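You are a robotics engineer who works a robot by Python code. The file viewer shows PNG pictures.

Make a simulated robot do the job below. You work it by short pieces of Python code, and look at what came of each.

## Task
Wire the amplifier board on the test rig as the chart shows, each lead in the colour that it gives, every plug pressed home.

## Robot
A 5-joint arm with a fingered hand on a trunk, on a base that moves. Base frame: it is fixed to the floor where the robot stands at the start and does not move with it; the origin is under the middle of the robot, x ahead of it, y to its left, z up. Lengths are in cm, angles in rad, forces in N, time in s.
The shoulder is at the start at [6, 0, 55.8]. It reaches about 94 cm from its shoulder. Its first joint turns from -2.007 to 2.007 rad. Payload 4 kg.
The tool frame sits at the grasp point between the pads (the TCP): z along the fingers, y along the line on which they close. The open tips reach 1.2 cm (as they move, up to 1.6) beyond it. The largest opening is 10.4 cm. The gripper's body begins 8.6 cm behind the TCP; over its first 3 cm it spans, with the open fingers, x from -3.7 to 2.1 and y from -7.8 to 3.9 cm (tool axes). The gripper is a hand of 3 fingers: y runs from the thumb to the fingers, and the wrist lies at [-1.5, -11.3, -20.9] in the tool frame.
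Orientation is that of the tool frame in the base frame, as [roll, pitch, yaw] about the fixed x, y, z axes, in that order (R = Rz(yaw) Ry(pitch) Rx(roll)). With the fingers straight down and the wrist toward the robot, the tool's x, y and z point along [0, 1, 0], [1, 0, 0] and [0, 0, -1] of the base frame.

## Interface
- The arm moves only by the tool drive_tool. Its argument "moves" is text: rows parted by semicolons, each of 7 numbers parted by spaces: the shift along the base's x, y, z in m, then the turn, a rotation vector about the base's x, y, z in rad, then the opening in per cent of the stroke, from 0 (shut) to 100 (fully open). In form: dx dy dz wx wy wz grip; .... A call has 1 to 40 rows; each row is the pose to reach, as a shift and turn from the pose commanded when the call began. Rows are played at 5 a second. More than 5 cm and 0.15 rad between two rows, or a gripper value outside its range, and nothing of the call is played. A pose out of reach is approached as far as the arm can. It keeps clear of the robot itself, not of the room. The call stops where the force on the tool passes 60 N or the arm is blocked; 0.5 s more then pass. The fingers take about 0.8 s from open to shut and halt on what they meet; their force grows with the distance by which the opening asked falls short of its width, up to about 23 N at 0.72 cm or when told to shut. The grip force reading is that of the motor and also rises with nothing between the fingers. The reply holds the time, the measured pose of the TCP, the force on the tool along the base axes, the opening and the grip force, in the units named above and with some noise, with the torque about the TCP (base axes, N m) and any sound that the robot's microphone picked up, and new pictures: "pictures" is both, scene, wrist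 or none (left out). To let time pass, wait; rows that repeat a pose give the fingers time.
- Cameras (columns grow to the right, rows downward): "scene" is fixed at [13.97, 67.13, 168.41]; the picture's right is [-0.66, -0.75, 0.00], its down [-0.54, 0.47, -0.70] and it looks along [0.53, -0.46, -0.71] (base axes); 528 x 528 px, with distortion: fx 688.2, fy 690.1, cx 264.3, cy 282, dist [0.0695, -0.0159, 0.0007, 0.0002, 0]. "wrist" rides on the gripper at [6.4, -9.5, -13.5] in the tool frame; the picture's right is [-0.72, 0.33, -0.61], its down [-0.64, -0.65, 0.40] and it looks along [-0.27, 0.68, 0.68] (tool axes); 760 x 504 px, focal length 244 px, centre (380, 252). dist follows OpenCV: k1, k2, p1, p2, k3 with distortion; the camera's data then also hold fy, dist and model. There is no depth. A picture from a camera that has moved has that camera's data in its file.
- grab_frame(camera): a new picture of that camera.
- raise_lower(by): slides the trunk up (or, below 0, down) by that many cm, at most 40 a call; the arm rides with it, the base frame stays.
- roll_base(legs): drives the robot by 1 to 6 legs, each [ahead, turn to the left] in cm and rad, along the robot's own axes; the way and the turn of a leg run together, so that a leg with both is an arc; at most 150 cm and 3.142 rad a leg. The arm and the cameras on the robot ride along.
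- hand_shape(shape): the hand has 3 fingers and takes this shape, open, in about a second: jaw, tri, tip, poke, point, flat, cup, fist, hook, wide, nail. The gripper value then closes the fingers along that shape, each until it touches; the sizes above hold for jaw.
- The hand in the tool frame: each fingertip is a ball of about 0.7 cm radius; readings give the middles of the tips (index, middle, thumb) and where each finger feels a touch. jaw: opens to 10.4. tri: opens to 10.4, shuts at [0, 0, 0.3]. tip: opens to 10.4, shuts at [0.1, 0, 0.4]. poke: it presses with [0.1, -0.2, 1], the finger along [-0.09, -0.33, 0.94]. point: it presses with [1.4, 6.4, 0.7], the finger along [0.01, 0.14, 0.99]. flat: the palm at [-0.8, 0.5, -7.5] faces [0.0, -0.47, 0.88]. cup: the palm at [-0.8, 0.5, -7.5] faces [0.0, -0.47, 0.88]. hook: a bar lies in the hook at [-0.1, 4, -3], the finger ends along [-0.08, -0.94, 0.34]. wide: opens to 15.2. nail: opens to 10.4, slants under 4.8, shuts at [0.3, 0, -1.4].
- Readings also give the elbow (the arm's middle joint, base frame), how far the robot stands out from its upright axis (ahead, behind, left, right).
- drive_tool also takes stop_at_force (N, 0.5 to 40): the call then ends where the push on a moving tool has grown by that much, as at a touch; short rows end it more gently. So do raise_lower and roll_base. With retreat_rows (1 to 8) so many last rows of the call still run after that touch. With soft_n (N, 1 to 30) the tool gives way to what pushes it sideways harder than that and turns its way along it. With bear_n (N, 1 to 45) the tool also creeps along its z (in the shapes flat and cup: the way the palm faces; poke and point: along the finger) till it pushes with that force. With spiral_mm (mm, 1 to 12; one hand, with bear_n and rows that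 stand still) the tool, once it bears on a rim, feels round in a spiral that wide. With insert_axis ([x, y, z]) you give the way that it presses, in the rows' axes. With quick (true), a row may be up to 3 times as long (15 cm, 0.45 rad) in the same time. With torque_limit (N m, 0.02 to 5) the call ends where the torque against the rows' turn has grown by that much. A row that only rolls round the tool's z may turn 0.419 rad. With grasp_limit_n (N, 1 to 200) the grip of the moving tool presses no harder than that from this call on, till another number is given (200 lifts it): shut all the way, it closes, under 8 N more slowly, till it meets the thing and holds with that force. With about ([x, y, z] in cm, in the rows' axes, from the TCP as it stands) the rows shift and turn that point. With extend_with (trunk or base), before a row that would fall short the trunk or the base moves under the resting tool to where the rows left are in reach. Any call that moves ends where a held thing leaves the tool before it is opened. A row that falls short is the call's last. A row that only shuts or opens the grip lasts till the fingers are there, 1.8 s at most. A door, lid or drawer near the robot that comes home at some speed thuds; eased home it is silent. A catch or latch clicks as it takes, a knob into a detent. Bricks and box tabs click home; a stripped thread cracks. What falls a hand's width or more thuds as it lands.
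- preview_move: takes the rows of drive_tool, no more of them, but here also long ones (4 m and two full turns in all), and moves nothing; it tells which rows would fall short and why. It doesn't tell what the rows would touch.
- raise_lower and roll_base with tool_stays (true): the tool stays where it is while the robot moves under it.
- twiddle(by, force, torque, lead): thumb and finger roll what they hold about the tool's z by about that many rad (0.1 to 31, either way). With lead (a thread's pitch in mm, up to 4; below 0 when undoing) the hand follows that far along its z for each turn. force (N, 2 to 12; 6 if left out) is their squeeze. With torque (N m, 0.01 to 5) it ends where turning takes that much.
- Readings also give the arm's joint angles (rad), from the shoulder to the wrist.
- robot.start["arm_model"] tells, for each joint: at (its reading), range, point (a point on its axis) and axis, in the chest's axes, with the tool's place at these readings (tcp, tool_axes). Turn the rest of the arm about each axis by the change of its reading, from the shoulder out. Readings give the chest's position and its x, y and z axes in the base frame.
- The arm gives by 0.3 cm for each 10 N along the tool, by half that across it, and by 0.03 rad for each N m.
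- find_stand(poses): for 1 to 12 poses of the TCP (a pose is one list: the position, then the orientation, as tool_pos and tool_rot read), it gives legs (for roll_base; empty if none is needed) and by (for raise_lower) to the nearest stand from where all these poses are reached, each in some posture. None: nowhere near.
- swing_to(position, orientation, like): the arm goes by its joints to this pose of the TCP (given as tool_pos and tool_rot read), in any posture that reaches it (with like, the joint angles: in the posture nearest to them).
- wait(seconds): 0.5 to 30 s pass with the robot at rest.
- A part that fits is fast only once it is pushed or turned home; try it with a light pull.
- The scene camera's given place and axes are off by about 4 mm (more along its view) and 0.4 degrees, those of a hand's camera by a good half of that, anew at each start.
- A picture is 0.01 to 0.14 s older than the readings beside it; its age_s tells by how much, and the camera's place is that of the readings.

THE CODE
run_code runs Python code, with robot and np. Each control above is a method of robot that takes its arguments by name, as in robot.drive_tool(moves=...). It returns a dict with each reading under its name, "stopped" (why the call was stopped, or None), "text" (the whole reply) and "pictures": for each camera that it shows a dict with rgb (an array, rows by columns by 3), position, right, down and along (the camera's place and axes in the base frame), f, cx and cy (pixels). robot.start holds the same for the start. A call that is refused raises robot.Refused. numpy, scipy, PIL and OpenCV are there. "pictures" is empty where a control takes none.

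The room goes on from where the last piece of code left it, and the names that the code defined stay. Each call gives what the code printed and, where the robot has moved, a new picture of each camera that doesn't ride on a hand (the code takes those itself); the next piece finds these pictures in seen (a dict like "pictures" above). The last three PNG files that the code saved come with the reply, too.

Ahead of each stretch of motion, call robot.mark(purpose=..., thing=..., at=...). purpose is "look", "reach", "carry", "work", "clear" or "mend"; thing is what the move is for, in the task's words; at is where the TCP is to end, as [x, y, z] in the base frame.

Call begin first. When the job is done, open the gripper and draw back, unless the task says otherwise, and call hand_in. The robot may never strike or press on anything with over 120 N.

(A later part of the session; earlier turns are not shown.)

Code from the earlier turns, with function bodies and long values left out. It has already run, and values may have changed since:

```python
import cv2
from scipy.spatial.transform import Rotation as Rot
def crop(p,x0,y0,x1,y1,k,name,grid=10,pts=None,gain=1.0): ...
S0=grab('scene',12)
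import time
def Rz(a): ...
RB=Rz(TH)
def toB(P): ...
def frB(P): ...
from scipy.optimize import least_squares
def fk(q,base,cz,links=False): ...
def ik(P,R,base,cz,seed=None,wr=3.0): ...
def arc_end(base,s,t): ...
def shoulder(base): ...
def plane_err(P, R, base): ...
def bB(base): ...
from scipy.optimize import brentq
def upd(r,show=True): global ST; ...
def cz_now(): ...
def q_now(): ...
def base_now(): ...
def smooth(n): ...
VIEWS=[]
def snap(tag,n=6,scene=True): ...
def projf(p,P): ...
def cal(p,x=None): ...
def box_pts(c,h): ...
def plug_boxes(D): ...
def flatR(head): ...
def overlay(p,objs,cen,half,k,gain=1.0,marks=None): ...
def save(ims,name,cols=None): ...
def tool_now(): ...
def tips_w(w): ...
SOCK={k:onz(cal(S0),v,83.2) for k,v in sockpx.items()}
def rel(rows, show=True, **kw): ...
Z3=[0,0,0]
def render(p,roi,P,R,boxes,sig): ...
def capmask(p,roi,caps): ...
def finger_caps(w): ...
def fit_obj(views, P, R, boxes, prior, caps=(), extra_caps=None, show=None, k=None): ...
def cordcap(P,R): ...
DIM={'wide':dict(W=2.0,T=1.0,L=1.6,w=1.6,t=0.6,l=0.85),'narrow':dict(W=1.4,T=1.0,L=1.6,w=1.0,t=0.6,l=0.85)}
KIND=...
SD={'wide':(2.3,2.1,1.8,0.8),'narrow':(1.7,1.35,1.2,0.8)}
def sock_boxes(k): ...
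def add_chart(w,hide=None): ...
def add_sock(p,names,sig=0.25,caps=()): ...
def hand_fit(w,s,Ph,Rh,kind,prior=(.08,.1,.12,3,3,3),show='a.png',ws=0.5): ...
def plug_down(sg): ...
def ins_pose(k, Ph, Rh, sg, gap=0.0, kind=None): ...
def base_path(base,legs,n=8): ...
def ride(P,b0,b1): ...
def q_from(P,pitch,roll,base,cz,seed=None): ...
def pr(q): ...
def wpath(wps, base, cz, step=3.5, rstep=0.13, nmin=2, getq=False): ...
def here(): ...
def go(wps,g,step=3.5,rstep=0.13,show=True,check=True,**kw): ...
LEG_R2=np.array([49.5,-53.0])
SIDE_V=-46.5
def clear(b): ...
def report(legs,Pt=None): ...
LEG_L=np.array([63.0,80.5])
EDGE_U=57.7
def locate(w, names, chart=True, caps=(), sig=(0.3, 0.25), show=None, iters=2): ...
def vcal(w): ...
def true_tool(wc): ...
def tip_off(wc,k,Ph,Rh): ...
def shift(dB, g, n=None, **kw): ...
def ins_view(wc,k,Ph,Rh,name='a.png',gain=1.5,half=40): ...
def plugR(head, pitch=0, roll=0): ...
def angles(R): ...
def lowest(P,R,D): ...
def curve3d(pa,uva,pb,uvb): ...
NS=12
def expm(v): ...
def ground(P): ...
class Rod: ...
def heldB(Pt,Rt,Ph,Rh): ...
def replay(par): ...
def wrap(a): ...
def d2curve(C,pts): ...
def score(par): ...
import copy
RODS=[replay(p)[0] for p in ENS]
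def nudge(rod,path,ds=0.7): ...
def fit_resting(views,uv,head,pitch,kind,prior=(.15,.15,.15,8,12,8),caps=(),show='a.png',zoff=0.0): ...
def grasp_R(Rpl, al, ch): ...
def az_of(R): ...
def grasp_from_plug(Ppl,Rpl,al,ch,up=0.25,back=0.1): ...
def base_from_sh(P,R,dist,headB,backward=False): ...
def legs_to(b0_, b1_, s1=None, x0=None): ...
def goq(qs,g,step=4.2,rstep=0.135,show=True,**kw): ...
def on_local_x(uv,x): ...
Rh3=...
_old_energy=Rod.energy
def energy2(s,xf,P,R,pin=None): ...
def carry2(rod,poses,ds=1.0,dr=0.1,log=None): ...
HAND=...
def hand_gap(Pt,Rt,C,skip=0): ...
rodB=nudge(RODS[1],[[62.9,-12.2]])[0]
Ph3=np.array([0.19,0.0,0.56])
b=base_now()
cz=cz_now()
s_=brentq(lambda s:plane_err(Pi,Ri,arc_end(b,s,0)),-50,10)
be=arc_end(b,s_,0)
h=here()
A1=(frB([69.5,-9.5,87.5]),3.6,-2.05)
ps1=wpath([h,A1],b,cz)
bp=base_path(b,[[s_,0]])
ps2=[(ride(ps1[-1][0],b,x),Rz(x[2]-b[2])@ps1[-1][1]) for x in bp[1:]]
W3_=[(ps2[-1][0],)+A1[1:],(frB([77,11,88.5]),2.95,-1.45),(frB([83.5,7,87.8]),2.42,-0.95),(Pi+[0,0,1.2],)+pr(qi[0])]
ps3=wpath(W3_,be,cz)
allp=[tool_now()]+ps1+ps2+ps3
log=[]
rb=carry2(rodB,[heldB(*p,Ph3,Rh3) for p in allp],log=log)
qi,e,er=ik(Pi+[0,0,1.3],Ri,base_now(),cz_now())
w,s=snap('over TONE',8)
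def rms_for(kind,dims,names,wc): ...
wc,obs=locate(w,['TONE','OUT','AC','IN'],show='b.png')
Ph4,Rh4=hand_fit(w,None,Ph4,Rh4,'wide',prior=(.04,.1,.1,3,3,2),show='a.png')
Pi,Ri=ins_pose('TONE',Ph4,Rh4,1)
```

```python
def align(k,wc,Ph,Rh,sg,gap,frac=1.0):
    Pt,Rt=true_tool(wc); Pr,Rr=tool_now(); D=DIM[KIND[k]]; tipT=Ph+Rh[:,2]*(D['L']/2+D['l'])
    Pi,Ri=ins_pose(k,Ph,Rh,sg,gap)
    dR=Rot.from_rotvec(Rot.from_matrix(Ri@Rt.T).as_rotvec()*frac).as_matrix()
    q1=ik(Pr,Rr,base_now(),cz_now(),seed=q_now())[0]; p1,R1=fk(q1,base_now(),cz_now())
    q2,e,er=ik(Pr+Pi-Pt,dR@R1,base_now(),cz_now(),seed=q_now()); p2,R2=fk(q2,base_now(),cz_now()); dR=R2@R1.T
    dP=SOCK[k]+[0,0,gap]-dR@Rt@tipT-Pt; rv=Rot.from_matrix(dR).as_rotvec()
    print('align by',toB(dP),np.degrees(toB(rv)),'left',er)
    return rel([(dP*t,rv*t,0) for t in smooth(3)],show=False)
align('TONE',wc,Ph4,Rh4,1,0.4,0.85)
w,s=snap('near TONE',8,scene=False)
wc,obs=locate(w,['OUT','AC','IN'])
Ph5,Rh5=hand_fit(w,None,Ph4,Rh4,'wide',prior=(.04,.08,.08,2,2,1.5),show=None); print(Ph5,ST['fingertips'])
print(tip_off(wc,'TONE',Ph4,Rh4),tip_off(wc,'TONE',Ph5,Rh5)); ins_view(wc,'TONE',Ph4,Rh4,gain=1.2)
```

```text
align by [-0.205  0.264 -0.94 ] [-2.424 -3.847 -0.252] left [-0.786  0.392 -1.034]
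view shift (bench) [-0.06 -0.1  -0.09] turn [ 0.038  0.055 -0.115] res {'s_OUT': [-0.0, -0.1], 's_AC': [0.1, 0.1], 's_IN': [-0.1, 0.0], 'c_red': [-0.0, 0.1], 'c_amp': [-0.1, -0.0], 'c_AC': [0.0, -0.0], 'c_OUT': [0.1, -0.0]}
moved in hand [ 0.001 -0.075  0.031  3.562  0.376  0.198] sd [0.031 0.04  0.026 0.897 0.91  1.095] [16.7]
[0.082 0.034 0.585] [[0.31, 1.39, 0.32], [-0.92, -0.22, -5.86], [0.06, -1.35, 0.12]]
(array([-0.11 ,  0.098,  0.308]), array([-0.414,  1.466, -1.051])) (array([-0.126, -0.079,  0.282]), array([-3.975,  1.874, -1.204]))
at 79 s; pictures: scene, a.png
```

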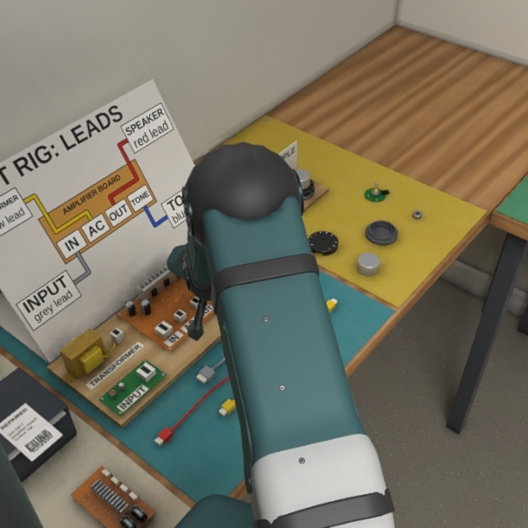

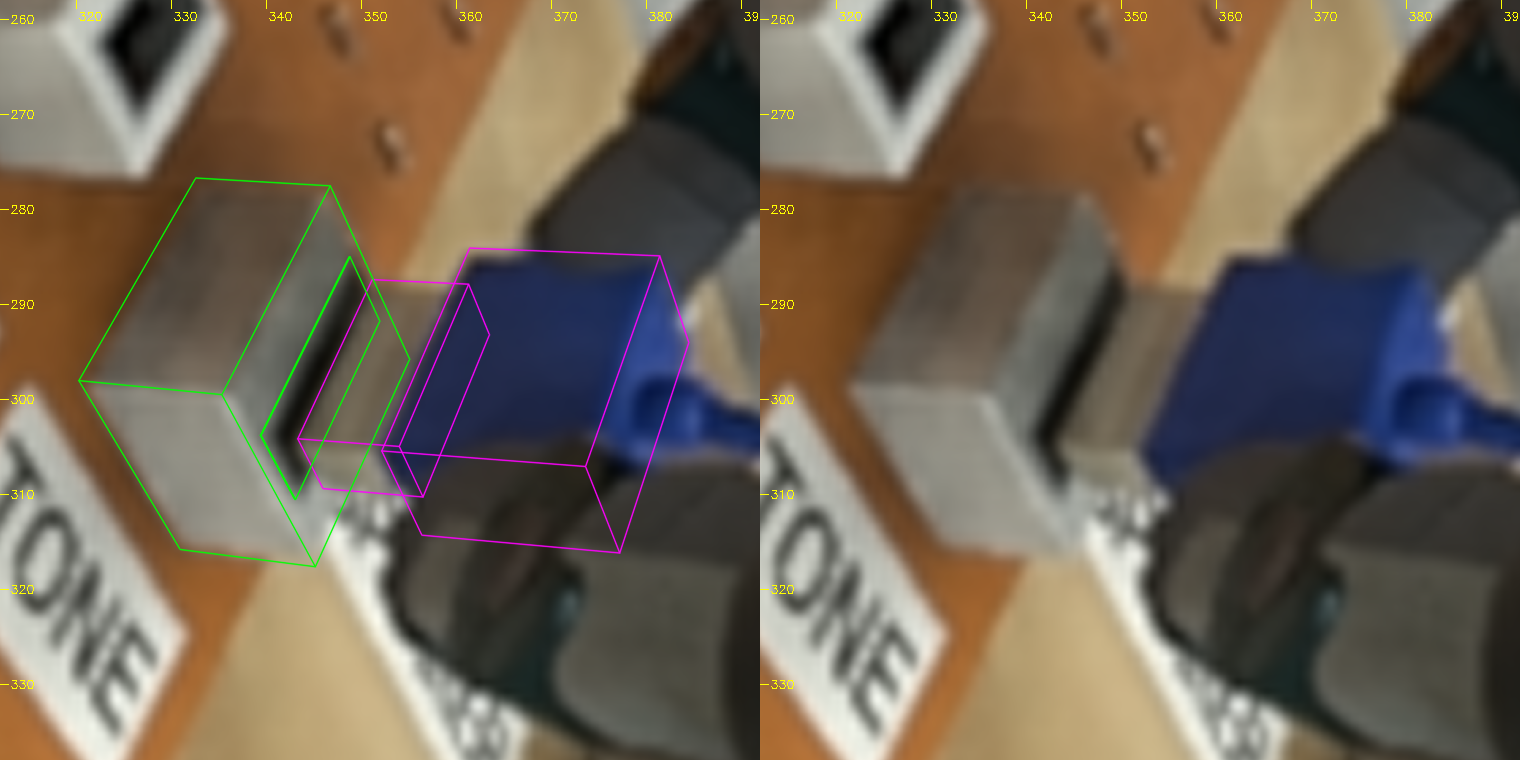

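```python
def heard(r): return [l for l in r['text'].split('\n') if l.startswith('heard')]
def insert(k,off,what,force=15):
    P0_=tool_now()[0]
    robot.mark(purpose='work',thing=what,at=[float(x) for x in P0_-[0,0,off[2]+0.85]])
    zs=np.arange(0.15,off[2]+0.95,0.17)
    r=rel([(frB([-off[0],-off[1],-z]),Z3,0) for z in zs],show=False,stop_at_force=7)
    d=toB(tool_now()[0]-P0_); depth=-(off[2]+d[2]); print('entered',round(depth,2),'moved',d,r['force'],heard(r),bool(r['stopped']))
    if depth<0.22: print('on the rim?'); return False
    hs=heard(r)
    r=rel([(Z3,Z3,0)]*8,show=False,bear_n=force,insert_axis=[0,0,-1]); hs+=heard(r)
    d=toB(tool_now()[0]-P0_); print('pressed to',round(-(off[2]+d[2]),2),r['force'],hs,r['stopped'])
    if not hs: return False
    r=rel([(Z3,Z3,0)]*5,show=False,bear_n=2.5,insert_axis=[0,0,1])
    d=toB(tool_now()[0]-P0_); print('pulled to',round(-(off[2]+d[2]),2),r['force'],heard(r),r['stopped']); return True
ok=insert('TONE',np.array([-0.11,0.03,0.3]),'press the second blue plug into the amplifier TONE socket')
w,s=snap('in TONE',8)
wc,obs=locate(w,['OUT','AC','IN']); print(tip_off(wc,'TONE',Ph4,Rh4)); ins_view(wc,'TONE',Ph4,Rh4,gain=1.3)
```

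```text
entered 0.41 moved [ 0.034  0.058 -0.714] [-0.3, 0.8, 0.8] [] True
pressed to 1.07 [-2.3, 0.3, 14.4] ['heard: snap'] None
pulled to 0.81 [-0.3, -2.6, -5.6] [] None
view shift (bench) [ 0.044 -0.081  0.045] turn [ 0.087 -0.007 -0.084] res {'s_OUT': [-0.1, -0.1], 's_AC': [0.1, 0.1], 's_IN': [-0.1, -0.0], 'c_red': [0.0, 0.0], 'c_amp': [-0.1, 0.0], 'c_AC': [0.1, -0.0], 'c_OUT': [0.1, 0.0]}
(array([ 0.034, -0.039, -0.647]), array([-0.41 ,  1.516, -0.986]))
at 84 s; pictures: scene, a.png
```

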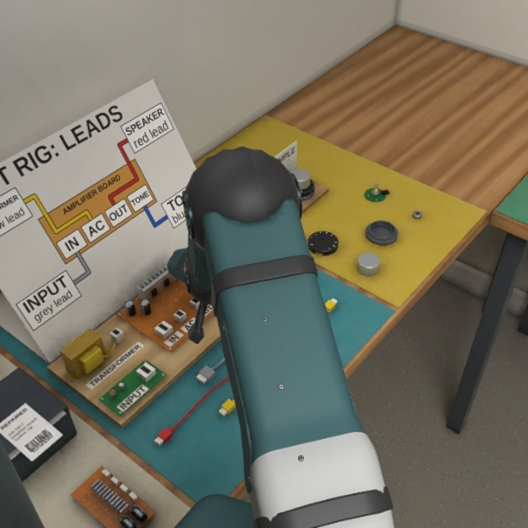

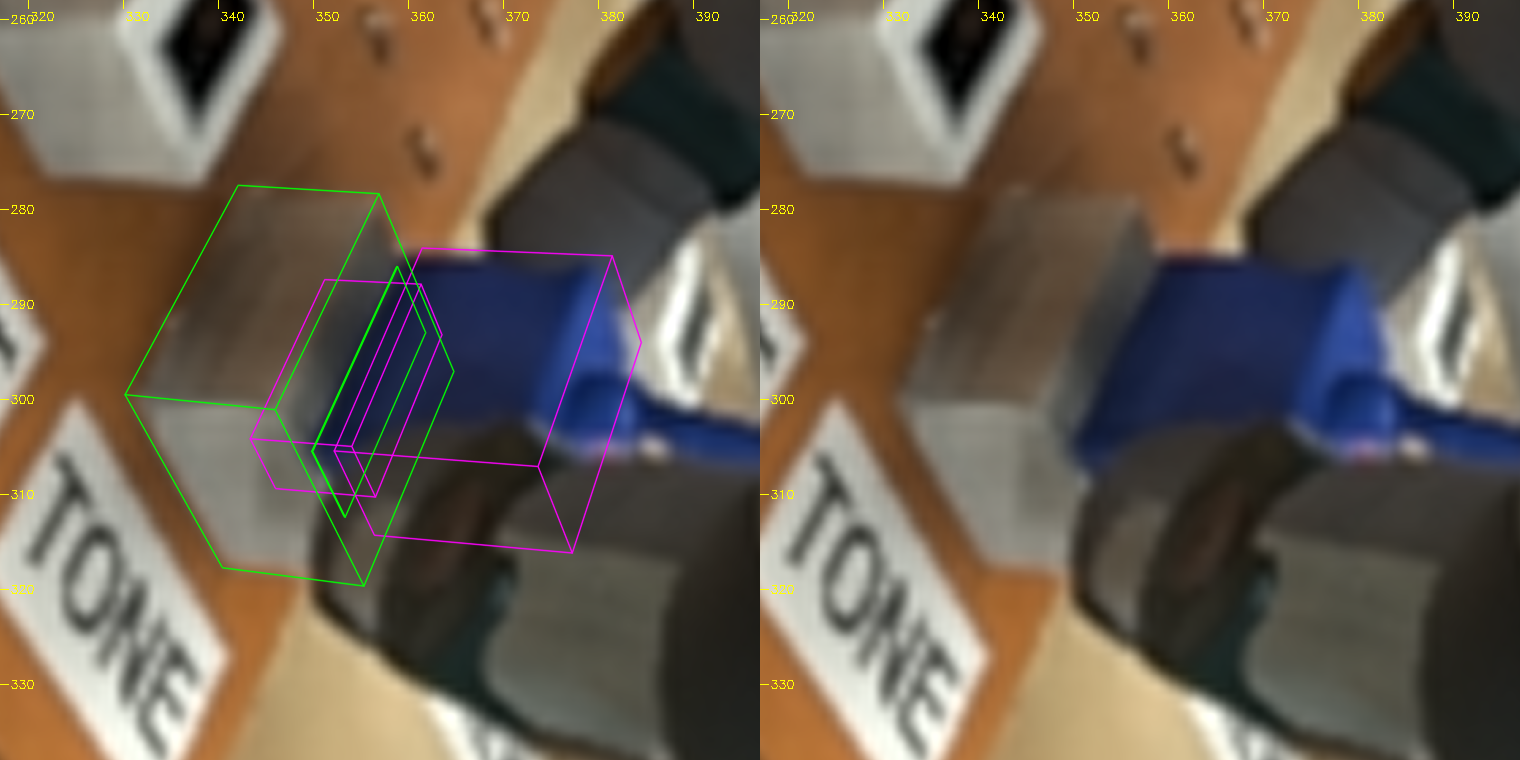

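```python
def plugB(head,pitch): return RB.T@plugR(np.radians(head),np.radians(pitch))
def poseB(u,v,z,yaw,pitch): return np.array([u,v,z],float),plugB(90+yaw,pitch)
ENS2=[(622,1.26,13,0.5),(626,0.5,14,0.63),(590,0.19,12,1.2)]
def sim_first(par,start,poses,kind='narrow'):
    rod=Rod(par,kind); rod.step(*poseB(*start,80.5,0,0)); rod.run(poses); return rod
def endpose(k,z=0.8): 
    p=toB(SOCK[k]); return poseB(p[0],p[1],p[2]+z,0,90)
t0=time.time()
cands={
'A':[poseB(71.7,30.3,85,0,0),poseB(71,36,92,30,45),poseB(70,42,92,-30,45),poseB(80,36,92,-15,65),poseB(86,22,90,0,85)],
'B':[poseB(71.7,30.3,85,0,0),poseB(71,34,95,30,45),poseB(70,38,95,-30,45),poseB(80,30,94,-15,65),poseB(85,19,91,0,85)],
'C':[poseB(71.7,30.3,85,0,0),poseB(71,36,92,30,45),poseB(69,46,93,-30,45),poseB(79,38,93,-15,65),poseB(85,22,91,0,85)],
}
for nm,c in cands.items():
    for par in ENS2:
        rod=sim_first(par,(71.7,30.3),c[:3]); a=rod.free(); rod.run(c[3:]+[endpose('OUT',3.0),endpose('OUT')]); f=rod.free()
        print(nm,a[0].round(1),a[1].round(),'->',f[0].round(1),f[1].round(),'mid',rod.prev[6].round(1))
print(time.time()-t0)
```

```text
A [71.  21.1 80.9] [-72.  26.   4.] -> [70.4 18.5 81.1] [97. 25. 38.] mid [75.7  9.8 88.3]
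A [71.  21.  80.9] [-72.  25.   2.] -> [71.5 18.1 80.7] [89. 17.  3.] mid [75.7  8.9 87.7]
A [71.1 20.9 80.9] [-74.  25.   1.] -> [72.4 17.8 80.7] [85. 14. -1.] mid [75.8  8.3 87.5]
B [71.2 19.4 81.3] [-67.  39.  11.] -> [73.1 18.7 81. ] [-151.   22. -125.] mid [82.8 18.6 88.3]
B [71.2 19.4 81.2] [-68.  39.   3.] -> [73.3 18.9 80.9] [-152.   17.  -96.] mid [83.2 18.7 87.9]
B [71.2 19.2 81.2] [-69.  38.   1.] -> [73.  16.2 80.6] [82. 13. -1.] mid [76.2  7.  87.5]
C [69.9 25.7 81. ] [-72.  30.   4.] -> [71.7 23.6 81.2] [106.  31.  96.] mid [77.  14.4 88.6]
C [70.  25.7 81. ] [-72.  30.   2.] -> [73.3 24.5 81. ] [ 163.   28. -180.] mid [82.  18.5 88.3]
C [70.1 25.6 81. ] [-73.  29.   1.] -> [72.1 22.7 80.7] [93. 18.  2.] mid [76.  12.6 87.4]
35.792436838150024
at 84 s; pictures: none, as the robot has not moved
```

```python
wT,sT=VIEWS[-1]; wcT=wc
im=crop(wcT,300,230,560,504,4,None,grid=20,gain=1.3)
cols=[(255,0,0),(255,255,0),(0,255,0),(255,0,255),(0,255,255)]
fin=heldB(*true_tool(wcT),Ph4,Rh4)
LOOPS={}
for col,gj in zip(cols,(0.3,0.6,1.0,1.6,3.0)):
    r=copy.deepcopy(rb); r.par=(620,gj,17,0.6); r.H=None
    r=carry2(r,[fin]*4); C=r.prev[:NS+1]; LOOPS[gj]=C; print(gj,C[6].round(1),C[3].round(1),C[9].round(1))
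    uv=(projf(wcT,C@RB.T)-[300,230])*4
    cv2.polylines(im,[uv.round().astype(np.int32)],False,col,1,cv2.LINE_AA)
save([im],'a.png')
```

```text
0.3 [83.4  2.1 94.8] [81.6 -2.  91.1] [85.   6.  90.9]
0.6 [83.3  2.1 94.8] [81.8 -2.  91.1] [84.7  6.1 90.9]
1.0 [83.1  2.1 94.8] [82.2 -2.1 91. ] [84.1  6.1 90.8]
1.6 [82.4  2.1 94.8] [82.5 -2.  91. ] [83.1  5.8 90.6]
3.0 [90.1  3.5 89.8] [85.3  0.4 88.1] [86.6  6.9 90.5]
at 84 s; pictures: a.png
```

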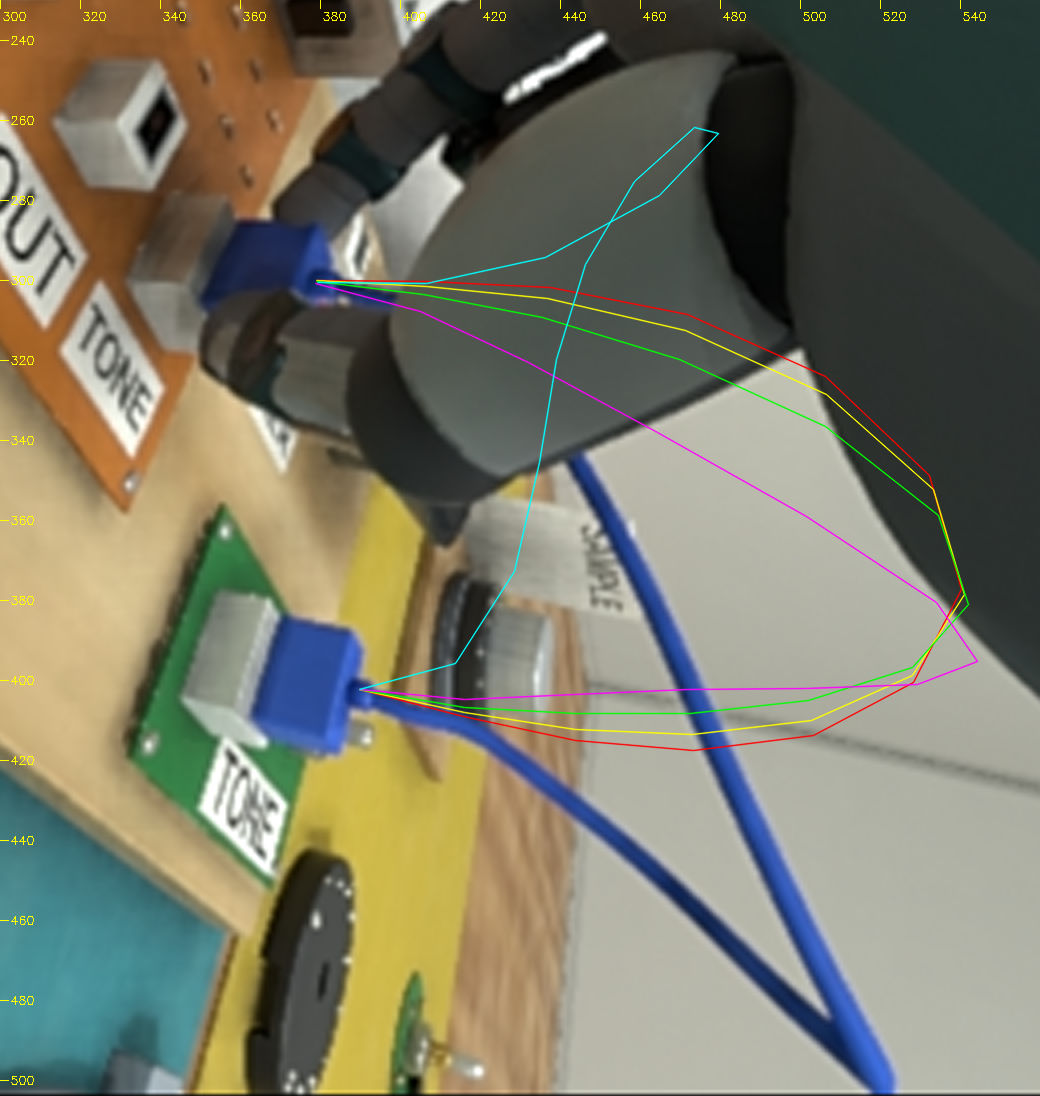

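```python
ENS3=[(622,1.26,13,0.5),(626,0.5,14,0.63),(600,2.0,16,0.8),(520,1.0,10,1.0)]
def ready(k):  # wait for nothing; helper to get bench pos
    return toB(SOCK[k])
def plan_first(C,k,al,dist,headB,far,roll_t,pitch_t,orbit,cz=115.45):
    Rpl=flatR(np.pi/2); Ppl=frB([C[0],C[1],80.5]); Pg,Rg=grasp_from_plug(Ppl,Rpl,np.radians(al),1,up=0.42,back=0.05)
    Ph,Rh=Rg.T@(Ppl-Pg),Rg.T@Rpl; b=base_from_sh(Pg,Rg,dist,headB); qg=ik(Pg,Rg,b,cz)[0]
    Pi,Ri=ins_pose(k,Ph,Rh,1)
    return dict(Pg=Pg,Rg=Rg,Ph=Ph,Rh=Rh,b=b,qg=qg,Pi=Pi,Ri=Ri,far=far,roll_t=roll_t,pitch_t=pitch_t,orbit=orbit,cz=cz,C=C)
def arc_to_ins(b,Pi,Ri,dist):
    def f(x):
        e=arc_end(b,x[0],x[1]); return [plane_err(Pi,Ri,e),np.linalg.norm(shoulder(e)[:2]-Pi[:2])-dist]
    return least_squares(f,[-75,-1.3]).x
def carry_poses(p,dist=77,verbose=False):
    b,cz=p['b'],p['cz']; h=(p['Pg'],)+pr(p['qg'])
    ps1=wpath([h,(p['Pg']+[0,0,3],)+h[1:],(frB(p['far']),p['pitch_t'],p['roll_t'])],b,cz)
    leg=arc_to_ins(b,p['Pi'],p['Ri'],dist); bp=base_path(b,[leg],10); be=bp[-1]
    ps2=[(ride(ps1[-1][0],b,x),Rz(x[2]-b[2])@ps1[-1][1]) for x in bp[1:]]
    qi=ik(p['Pi'],p['Ri'],be,cz)[0]; a1,r1=pr(qi)
    W=[(ps2[-1][0],p['pitch_t'],p['roll_t'])]+[(frB(P),p['pitch_t']+(a1-p['pitch_t'])*f,p['roll_t']+(r1-p['roll_t'])*f) for P,f in p['orbit']]+[(p['Pi']+[0,0,1.3],a1,r1)]
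    ps3=wpath(W,be,cz)+[(p['Pi']-[0,0,0.85],p['Ri'])]
    if verbose: print('pick base',bB(b),p['qg'].round(2),'leg',leg,'end',bB(be),'tool after',toB(ps2[-1][0]),'far q1',q_from(frB(p['far']),p['pitch_t'],p['roll_t'],b,cz)[0].round(2))
    return [heldB(*x,p['Ph'],p['Rh']) for x in ps1+ps2+ps3]
def test(p,ens=ENS3,kind='narrow',dist=77):
    poses=carry_poses(p,dist,True); out=[]
    for par in ens:
        rod=sim_first(par,p['C'],poses,kind); f=rod.free(); out.append(rod); print('   ',f[0].round(1),f[1].round(),'mid',rod.prev[6].round(1))
    return out
t0=time.time()
for roll_t in(1.05,0.5,0.0):
    p=plan_first((71.74,30.35),'OUT',50,58,-48,[68,39,91],roll_t,2.15,[([84,22,89.5],0.5)]); print(roll_t); test(p)
print(time.time()-t0)
```

```text
1.05
pick base [ 29.869  -9.418 -48.   ] [-1.63  1.07  2.   -0.96  1.1 ] leg [-83.072  -1.525] end [  32.097   65.799 -135.395] tool after [82.198 29.908 91.   ] far q1 -1.77
    [69.1 13.3 80.8] [-136.   20. -176.] mid [78.6 16.4 88. ]
    [69.2 14.1 80.8] [-140.   20. -177.] mid [78.9 16.6 88. ]
    [70.1 11.9 80.7] [110.  14.  -2.] mid [77.1  4.7 87.5]
    [69.8 12.2 80.6] [113.  12.  -1.] mid [77.   4.7 87. ]
0.5
pick base [ 29.869  -9.418 -48.   ] [-1.63  1.07  2.   -0.96  1.1 ] leg [-83.072  -1.525] end [  32.097   65.799 -135.395] tool after [82.198 29.908 91.   ] far q1 -1.79
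    [70.7 12.2 80.9] [-122.   22. -162.] mid [79.1 16.6 88.4]
    [70.4 10.9 80.7] [109.  17.  -2.] mid [77.5  4.2 87.9]
    [71.4 11.5 80.7] [102.  15.  -8.] mid [77.5  4.2 87.8]
    [70.6 12.4 80.6] [107.  11.  -2.] mid [77.1  4.6 87. ]
0.0
pick base [ 29.869  -9.418 -48.   ] [-1.63  1.07  2.   -0.96  1.1 ] leg [-83.072  -1.525] end [  32.097   65.799 -135.395] tool after [82.198 29.908 91.   ] far q1 -1.81
    [71.  10.3 80.8] [107.  20.  -7.] mid [77.8  3.8 88.2]
    [71.8 15.3 80.8] [-134.   21. -168.] mid [80.9 17.8 88.3]
    [71.9 12.8 80.7] [95. 14. -4.] mid [77.1  4.9 87.7]
    [71.4 14.4 80.8] [-135.   11. -138.] mid [81.  18.  87.1]
41.06551265716553
at 84 s; pictures: none, as the robot has not moved
```

```python
robot.mark(purpose='clear',thing='blue plug seated in the amplifier TONE socket',at=[float(x) for x in frB([84,24,97])])
rel([(frB([0,0.03,-0.2]),Z3,32)],show=False)
h=here(); print(toB(h[0]),h[1:],ST['force'],ST.get('touch'))
go([(frB([84.8,8.8,87.6]),h[1],h[2]),(frB([84,24,97]),h[1]-0.1,-0.2)],32,show=False)
w,s=snap('after blue',8)
crop(w,0,0,760,504,2,'c.png',grid=50)
crop(s,150,190,370,400,6,'b.png',grid=10)
```

```text
[85.224  6.223 84.513] (np.float64(2.2375477839078863), np.float64(-0.8277279695329791)) [0.0, -0.3, -0.2] None
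rows 8 stopped None off target (bench) [ 0.079 -0.12  -0.048] [ 0.195  0.092 -0.338]
at 87 s; pictures: scene, c.png, b.png
```

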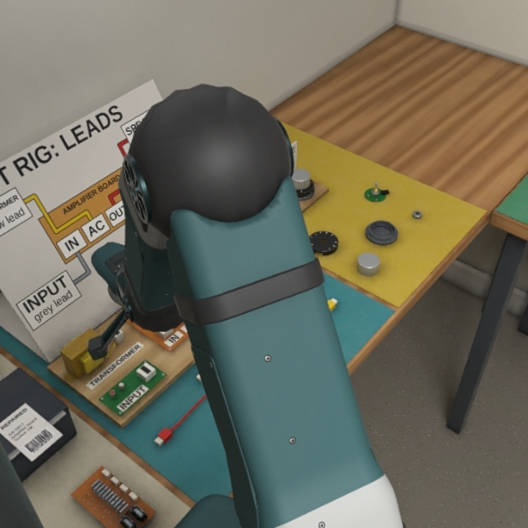

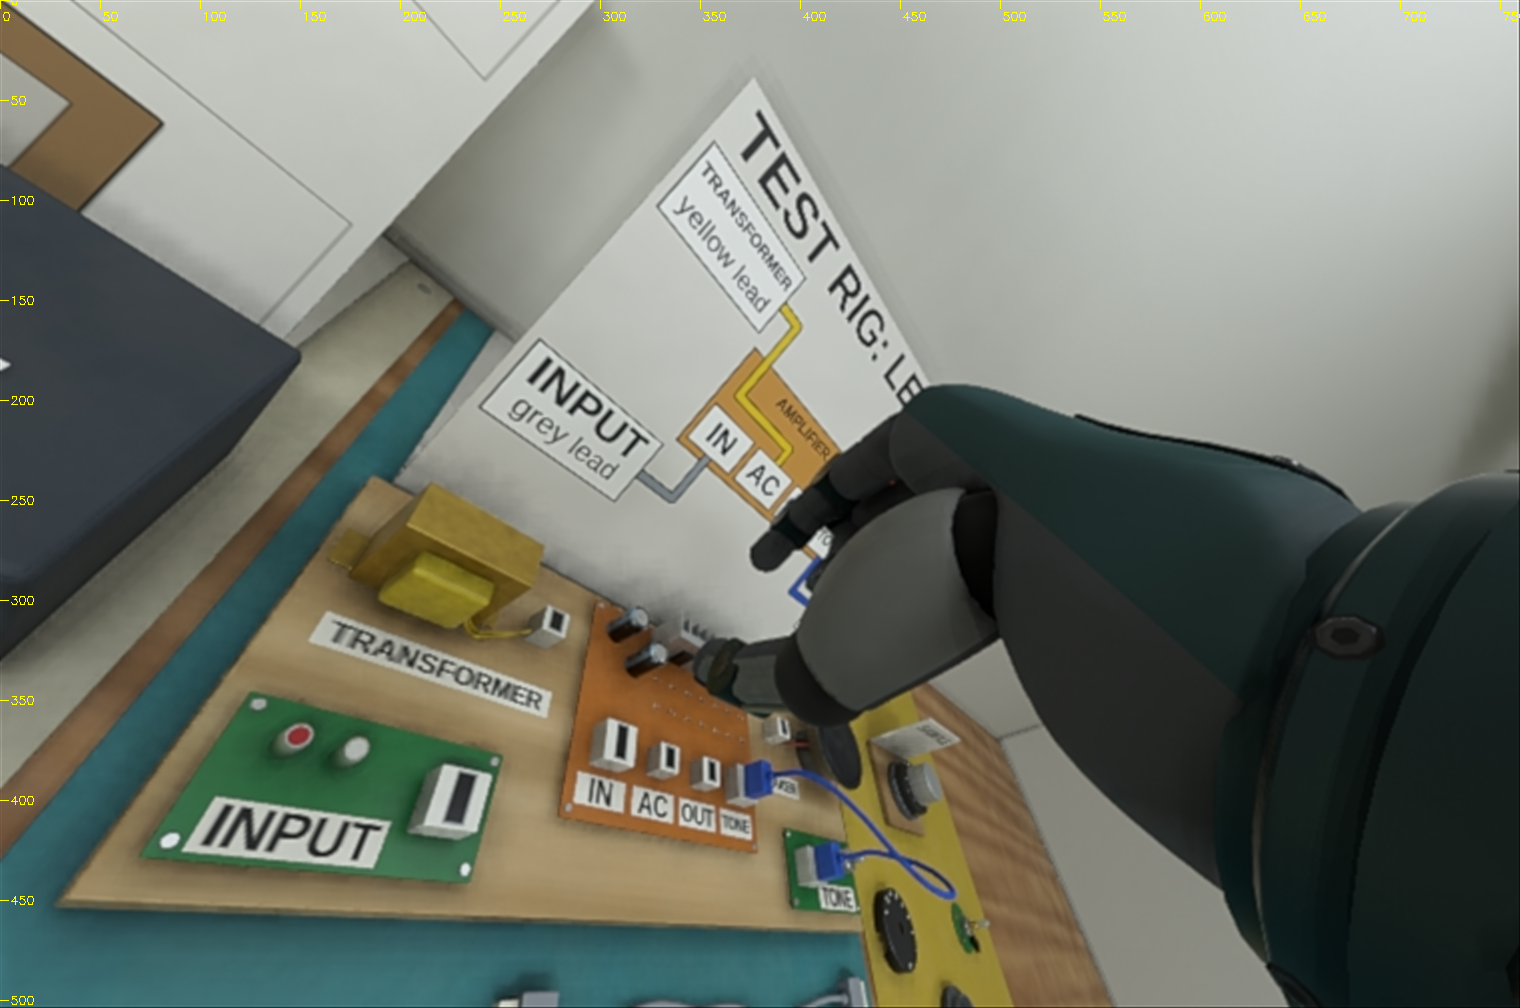

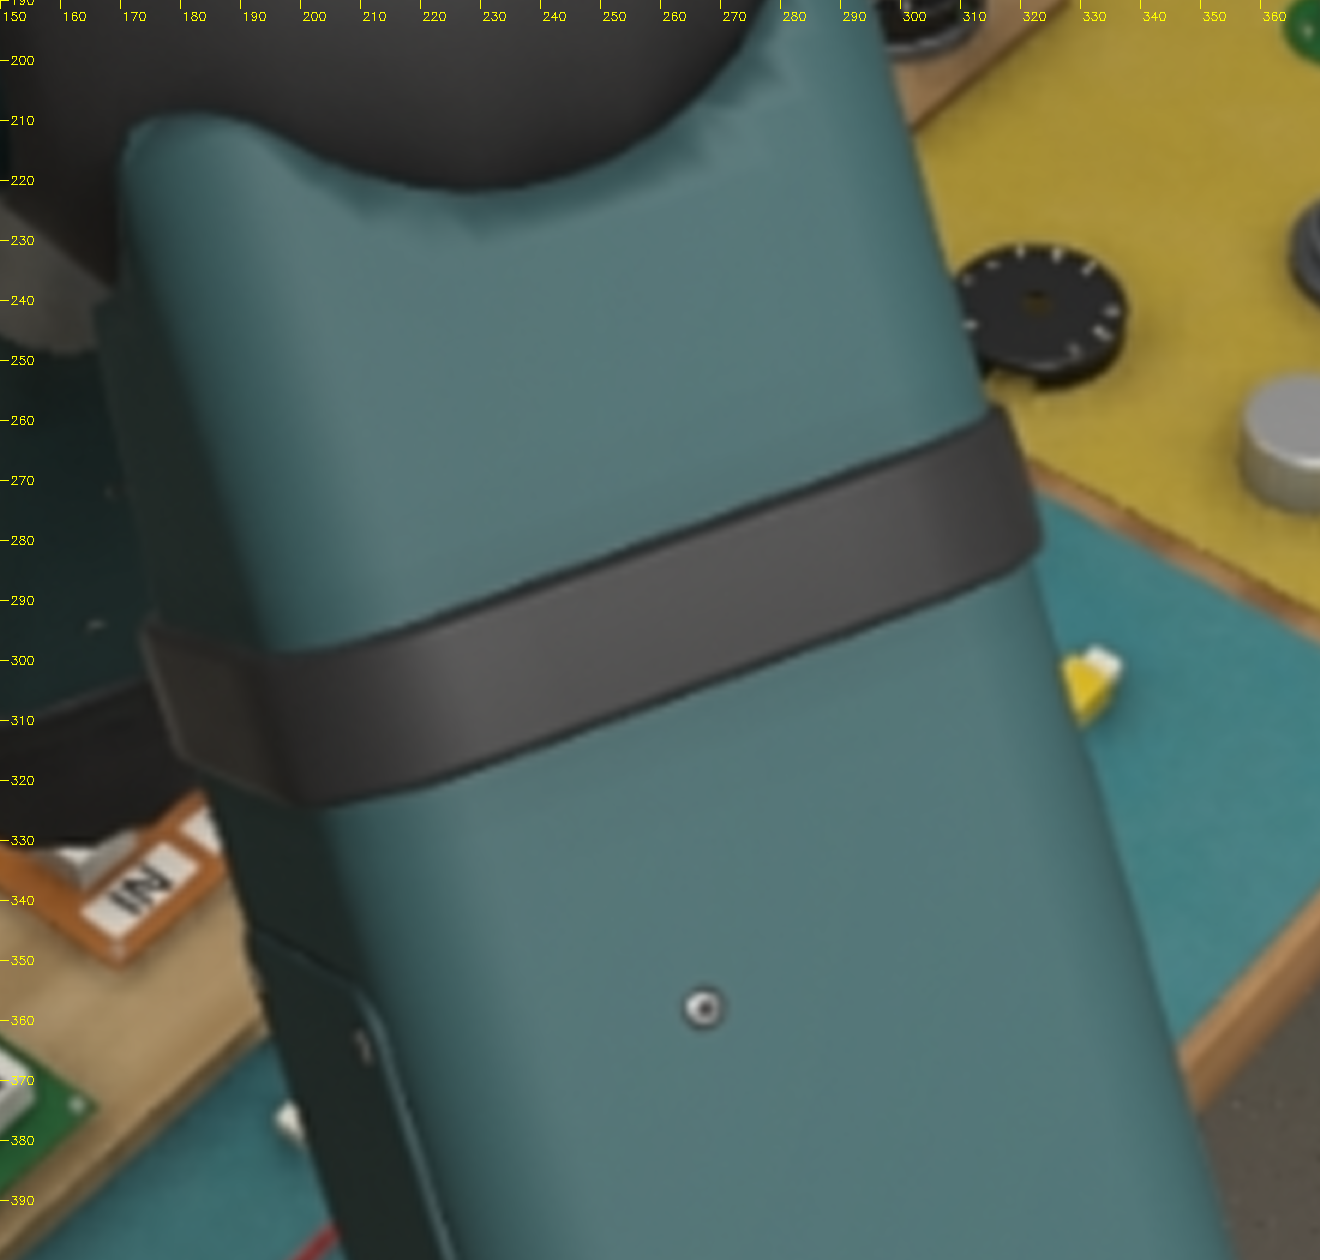

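```python
def clear(b):
    # trunk raised: only the column is at bench height. [column-bench edge, column-side table, base-left leg, base-right leg]
    p=bB(b); h=np.radians(p[2]); R2=np.array([[np.cos(h),-np.sin(h)],[np.sin(h),np.cos(h)]])
    cs=np.array([[sx,sy] for sx in(-18,10) for sy in(-12,12)])@R2.T+p[:2]
    out=[EDGE_U-cs[:,0].max(),cs[:,1].min()-SIDE_V]
    for L in(LEG_L,LEG_R2):
        l=R2.T@(L-p[:2]); wheel=np.linalg.norm(np.maximum(np.abs(l)-[12,32.6],0))
        out.append(min(np.linalg.norm(l)-29.5,wheel))
    return np.array(out)
Pr_,Rr_=fit_resting([(cal(S0),1)],(164.6,435.5),90,0,'narrow',prior=(.15,.15,.15,.01,6,.01),show=None)
PLUG={'red L':(Pr_,Rr_)}
for k,uv,hd,kind in(('yel L',(228,406.5),90,'narrow'),('grey L',(206.3,373),90,'wide')):
    PLUG[k]=fit_resting([(cal(S0),1)],uv,hd,0,kind,prior=(.15,.15,.15,.01,6,.01),show=None)
Pg,Rg=grasp_from_plug(Pr_,Rr_,np.radians(50),1,up=0.42,back=0.05); print(toB(Pg),az_of(Rg))
bb=base_from_sh(Pg,Rg,61,-46); print(bB(bb),ik(Pg,Rg,bb,cz_now()))
for s1 in(10,20,30):
    report(legs_to(base_now(),bb,s1,[-0.5,40,1.2]))
```

```text
[71.77  30.389 80.5  ] [90.698  0.    -0.   ] lowest 80.0 sd [0.038 0.068 0.026 0.01  0.691 0.01 ] [8.4]
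[67.874 20.879 80.5  ] [90.051  0.    -0.   ] lowest 80.0 sd [0.03  0.057 0.029 0.01  0.7   0.01 ] [9.8]
[74.548 18.376 80.5  ] [89.304  0.    -0.   ] lowest 80.0 sd [0.055 0.091 0.043 0.01  0.771 0.01 ] [6.9]
[71.774 30.1   81.055] (np.float64(46.172846082884256), np.float64(30.88926461366979))
[ 28.21  -12.143 -46.   ] (array([-1.609,  1.09 ,  1.902, -0.882,  1.103]), np.float64(8.671806579399829e-08), array([-0.001, -0.002, -0.003]))
legs [[10.0, -0.768], [62.134, 1.515]] end [ 28.21  -12.143 -46.   ] min clear [ 8.827 18.828 12.413 16.571]
tool path [[84.1, 23.9], [77.3, 11.8], [68.3, 1.3], [57.5, -7.4], [45.3, -13.8], [57.3, -16.2], [69.4, -14.1], [79.8, -7.6], [87.1, 2.3]]
legs [[20.0, -0.657], [50.946, 1.404]] end [ 28.21  -12.143 -46.   ] min clear [10.956 18.828 12.413 16.571]
tool path [[84.1, 23.9], [78.2, 10.6], [70.3, -1.5], [60.5, -12.2], [49.1, -21.1], [61.2, -20.8], [72.4, -16.4], [81.4, -8.4], [87.1, 2.3]]
legs [[30.0, -0.545], [39.766, 1.292]] end [ 28.21  -12.143 -46.   ] min clear [12.238 18.828 12.413 16.571]
tool path [[84.1, 23.9], [79.2, 9.5], [72.5, -4.1], [63.9, -16.7], [53.8, -28.0], [65.4, -25.0], [75.5, -18.5], [83.0, -9.0], [87.1, 2.3]]
at 87 s; pictures: none, as the robot has not moved
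```

```python
robot.mark(purpose='reach',thing='red lead, left plug',at=[float(x) for x in Pg])
qt=ik(Pg+[0,0,16.5],Rg,bb,cz_now())[0]; print(qt,toB(fk(qt,base_now(),cz_now())[0]))
r=goq([qt],[32,29],show=False)
if r is not None:
    legs=legs_to(base_now(),bb,22,[-0.5,40,1.2]); report(legs)
    upd(robot.roll_base(legs=[[float(a),float(b_)] for a,b_ in legs]),False)
    print(ST['stopped'],bB(base_now()),clear(base_now()),ik(Pg,Rg,base_now(),cz_now()))
    w,s=snap('over redL',8)
    crop(w,0,0,760,504,2,'c.png',grid=50)
    crop(s,150,190,370,400,6,'b.png',grid=10)
```

```text
[-1.609  0.629  2.094 -0.613  1.103] [91.747 54.72  97.555]
rows 11 min z 96.73637028350839 stopped None off target (bench) [-0.214 -0.004  0.052]
legs [[22.0, -0.635], [48.709, 1.382]] end [ 28.21  -12.143 -46.   ] min clear [11.261 18.828 12.413 16.571]
tool path [[91.5, 54.7], [90.7, 39.7], [87.4, 24.9], [81.9, 10.9], [74.3, -2.1], [77.9, 5.8], [78.7, 14.4], [76.5, 22.8], [71.6, 30.0]]
None [ 28.11  -12.414 -47.355] [13.988 18.601 64.86  16.378] (array([-1.634,  1.092,  1.889, -0.87 ,  1.104]), np.float64(1.8263858681883335e-06), array([0.024, 0.036, 0.071]))
at 95 s; pictures: scene, c.png, b.png
```

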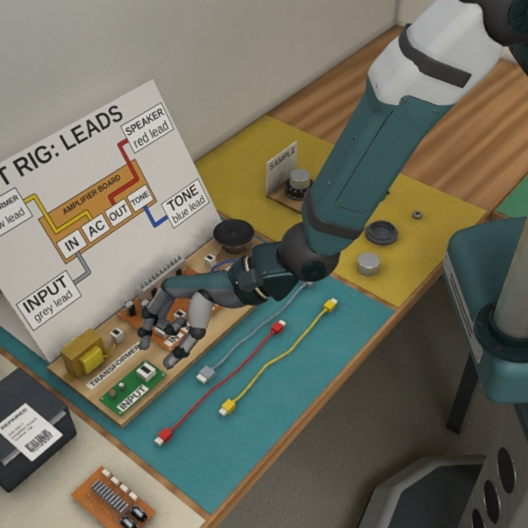

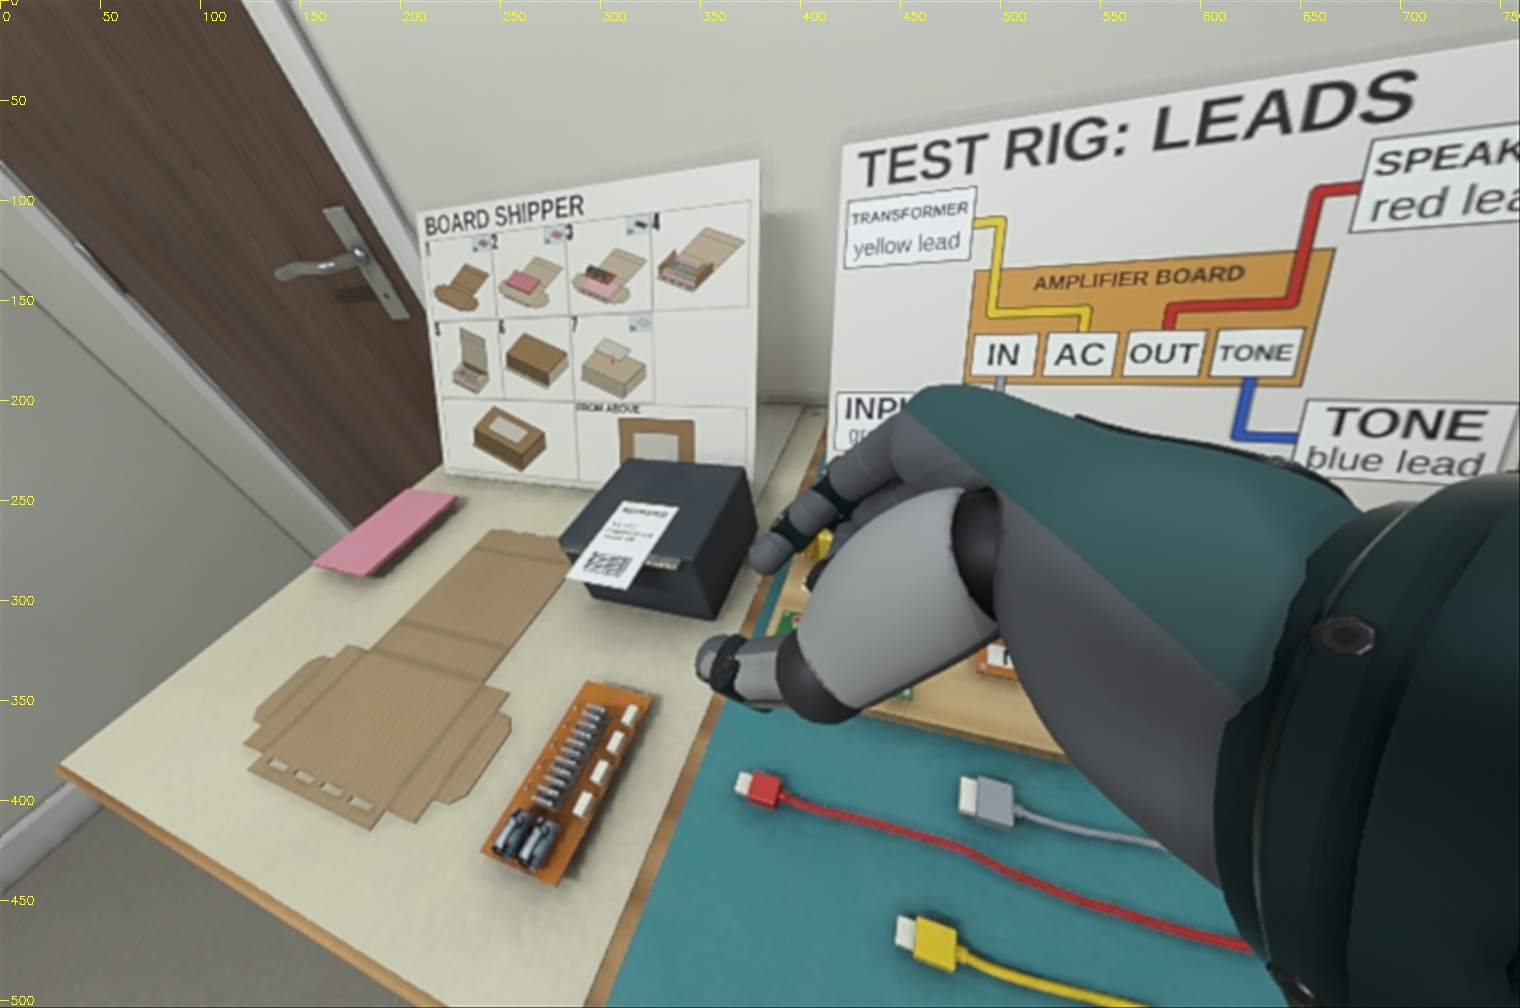

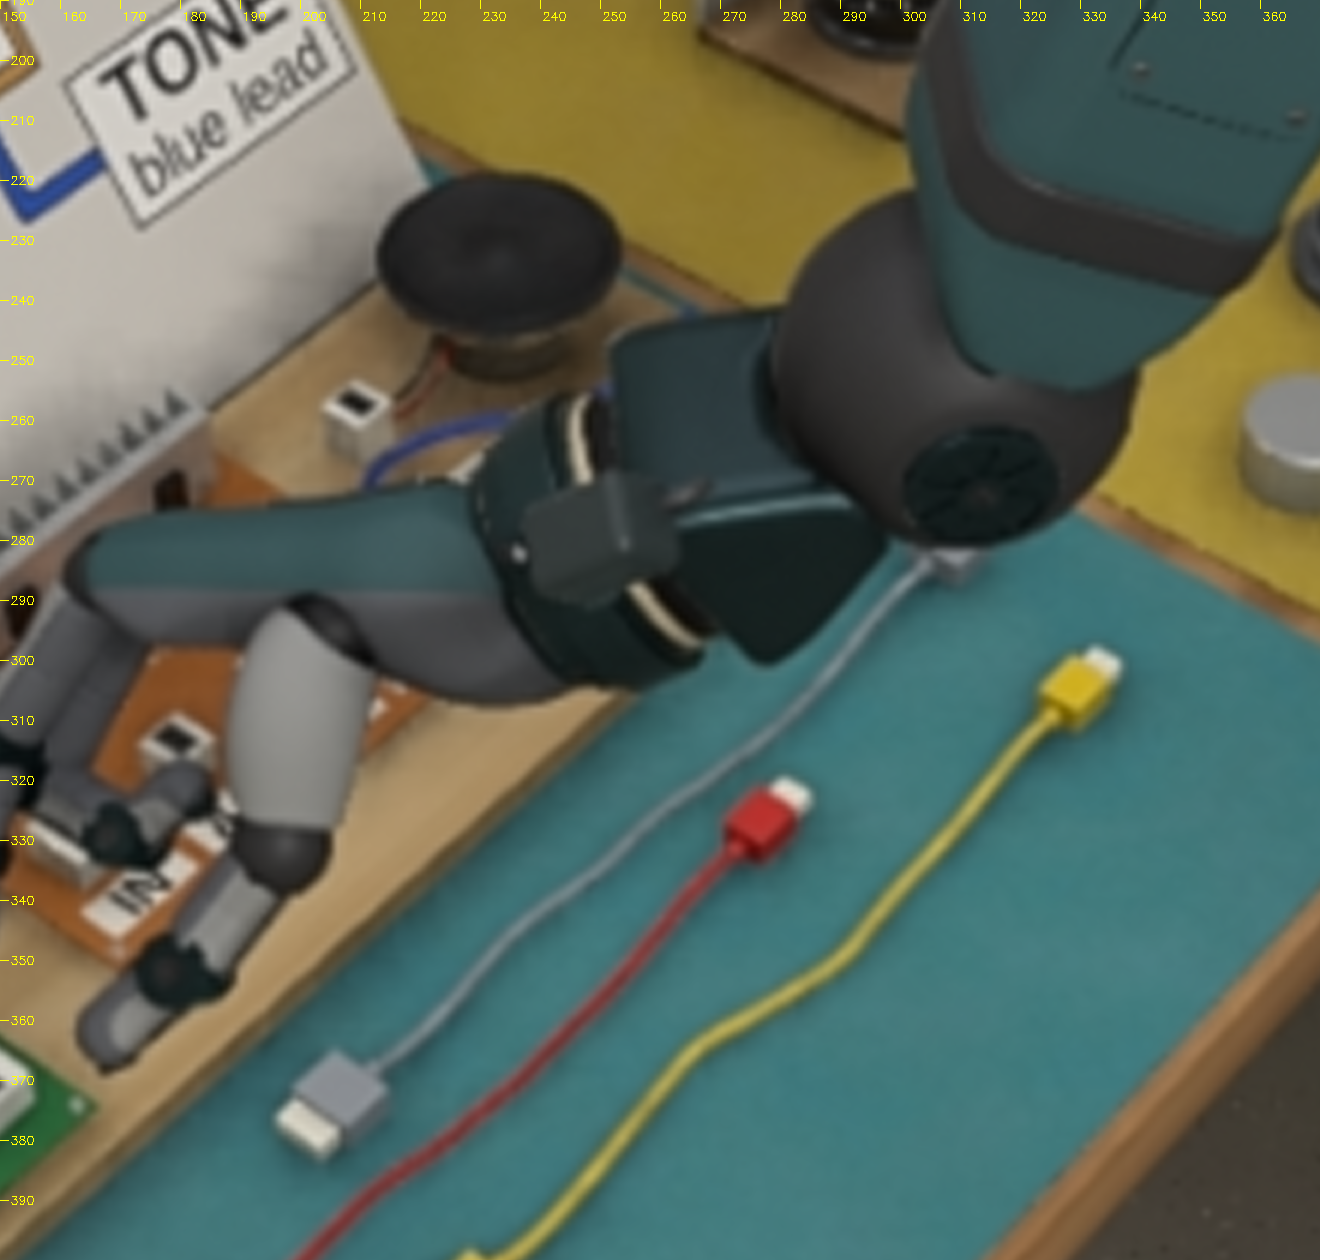

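```python
def pre_grasp(Pg,Rg,Ppl,Rpl,kind,g,tag,via=(),prior=(.25,.25,.25,.5,3,.5),hover=1.9):
    qg=ik(Pg+[0,0,hover],Rg,base_now(),cz_now())[0]
    go(list(via)+[(Pg+[0,0,hover],)+pr(qg)],g,show=False)
    w,s=snap(tag,8)
    o=fit_obj([(cal(w),1)],Ppl,Rpl,plug_boxes(DIM[kind]),prior,caps=finger_caps(w),extra_caps=cordcap,k=600)
    P_,R_=o[0],o[1]; d=P_-cal(w)['position']; P_=P_+d*(Ppl[2]-P_[2])/d[2]
    print('wrist says',toB(P_),angles(R_),'was',toB(Ppl),angles(Rpl),o[4])
    ob=[(P_,R_,plug_boxes(DIM[kind]),(255,0,255))]
    save([o[5][0],overlay(cal(s),ob,P_,25,12,marks=tips_w(w))],'a.png'); return P_,R_
Pp_,Rp_=pre_grasp(Pg,Rg,Pr_,Rr_,'narrow',29,'low redL')
w,s=VIEWS[-1]
crop(s,180,210,330,330,9,'b.png',grid=10)
crop(w,0,0,760,504,2,'c.png',grid=50)
```

```text
rows 5 stopped None off target (bench) [ 0.014 -0.013 -0.077] [-0.021 -0.01  -0.032]
wrist says [71.704 30.424 80.5  ] [90.081  0.239 -0.015] was [71.77  30.389 80.5  ] [90.698  0.    -0.   ] [9.0]
at 96 s; pictures: scene, a.png, b.png, c.png
```

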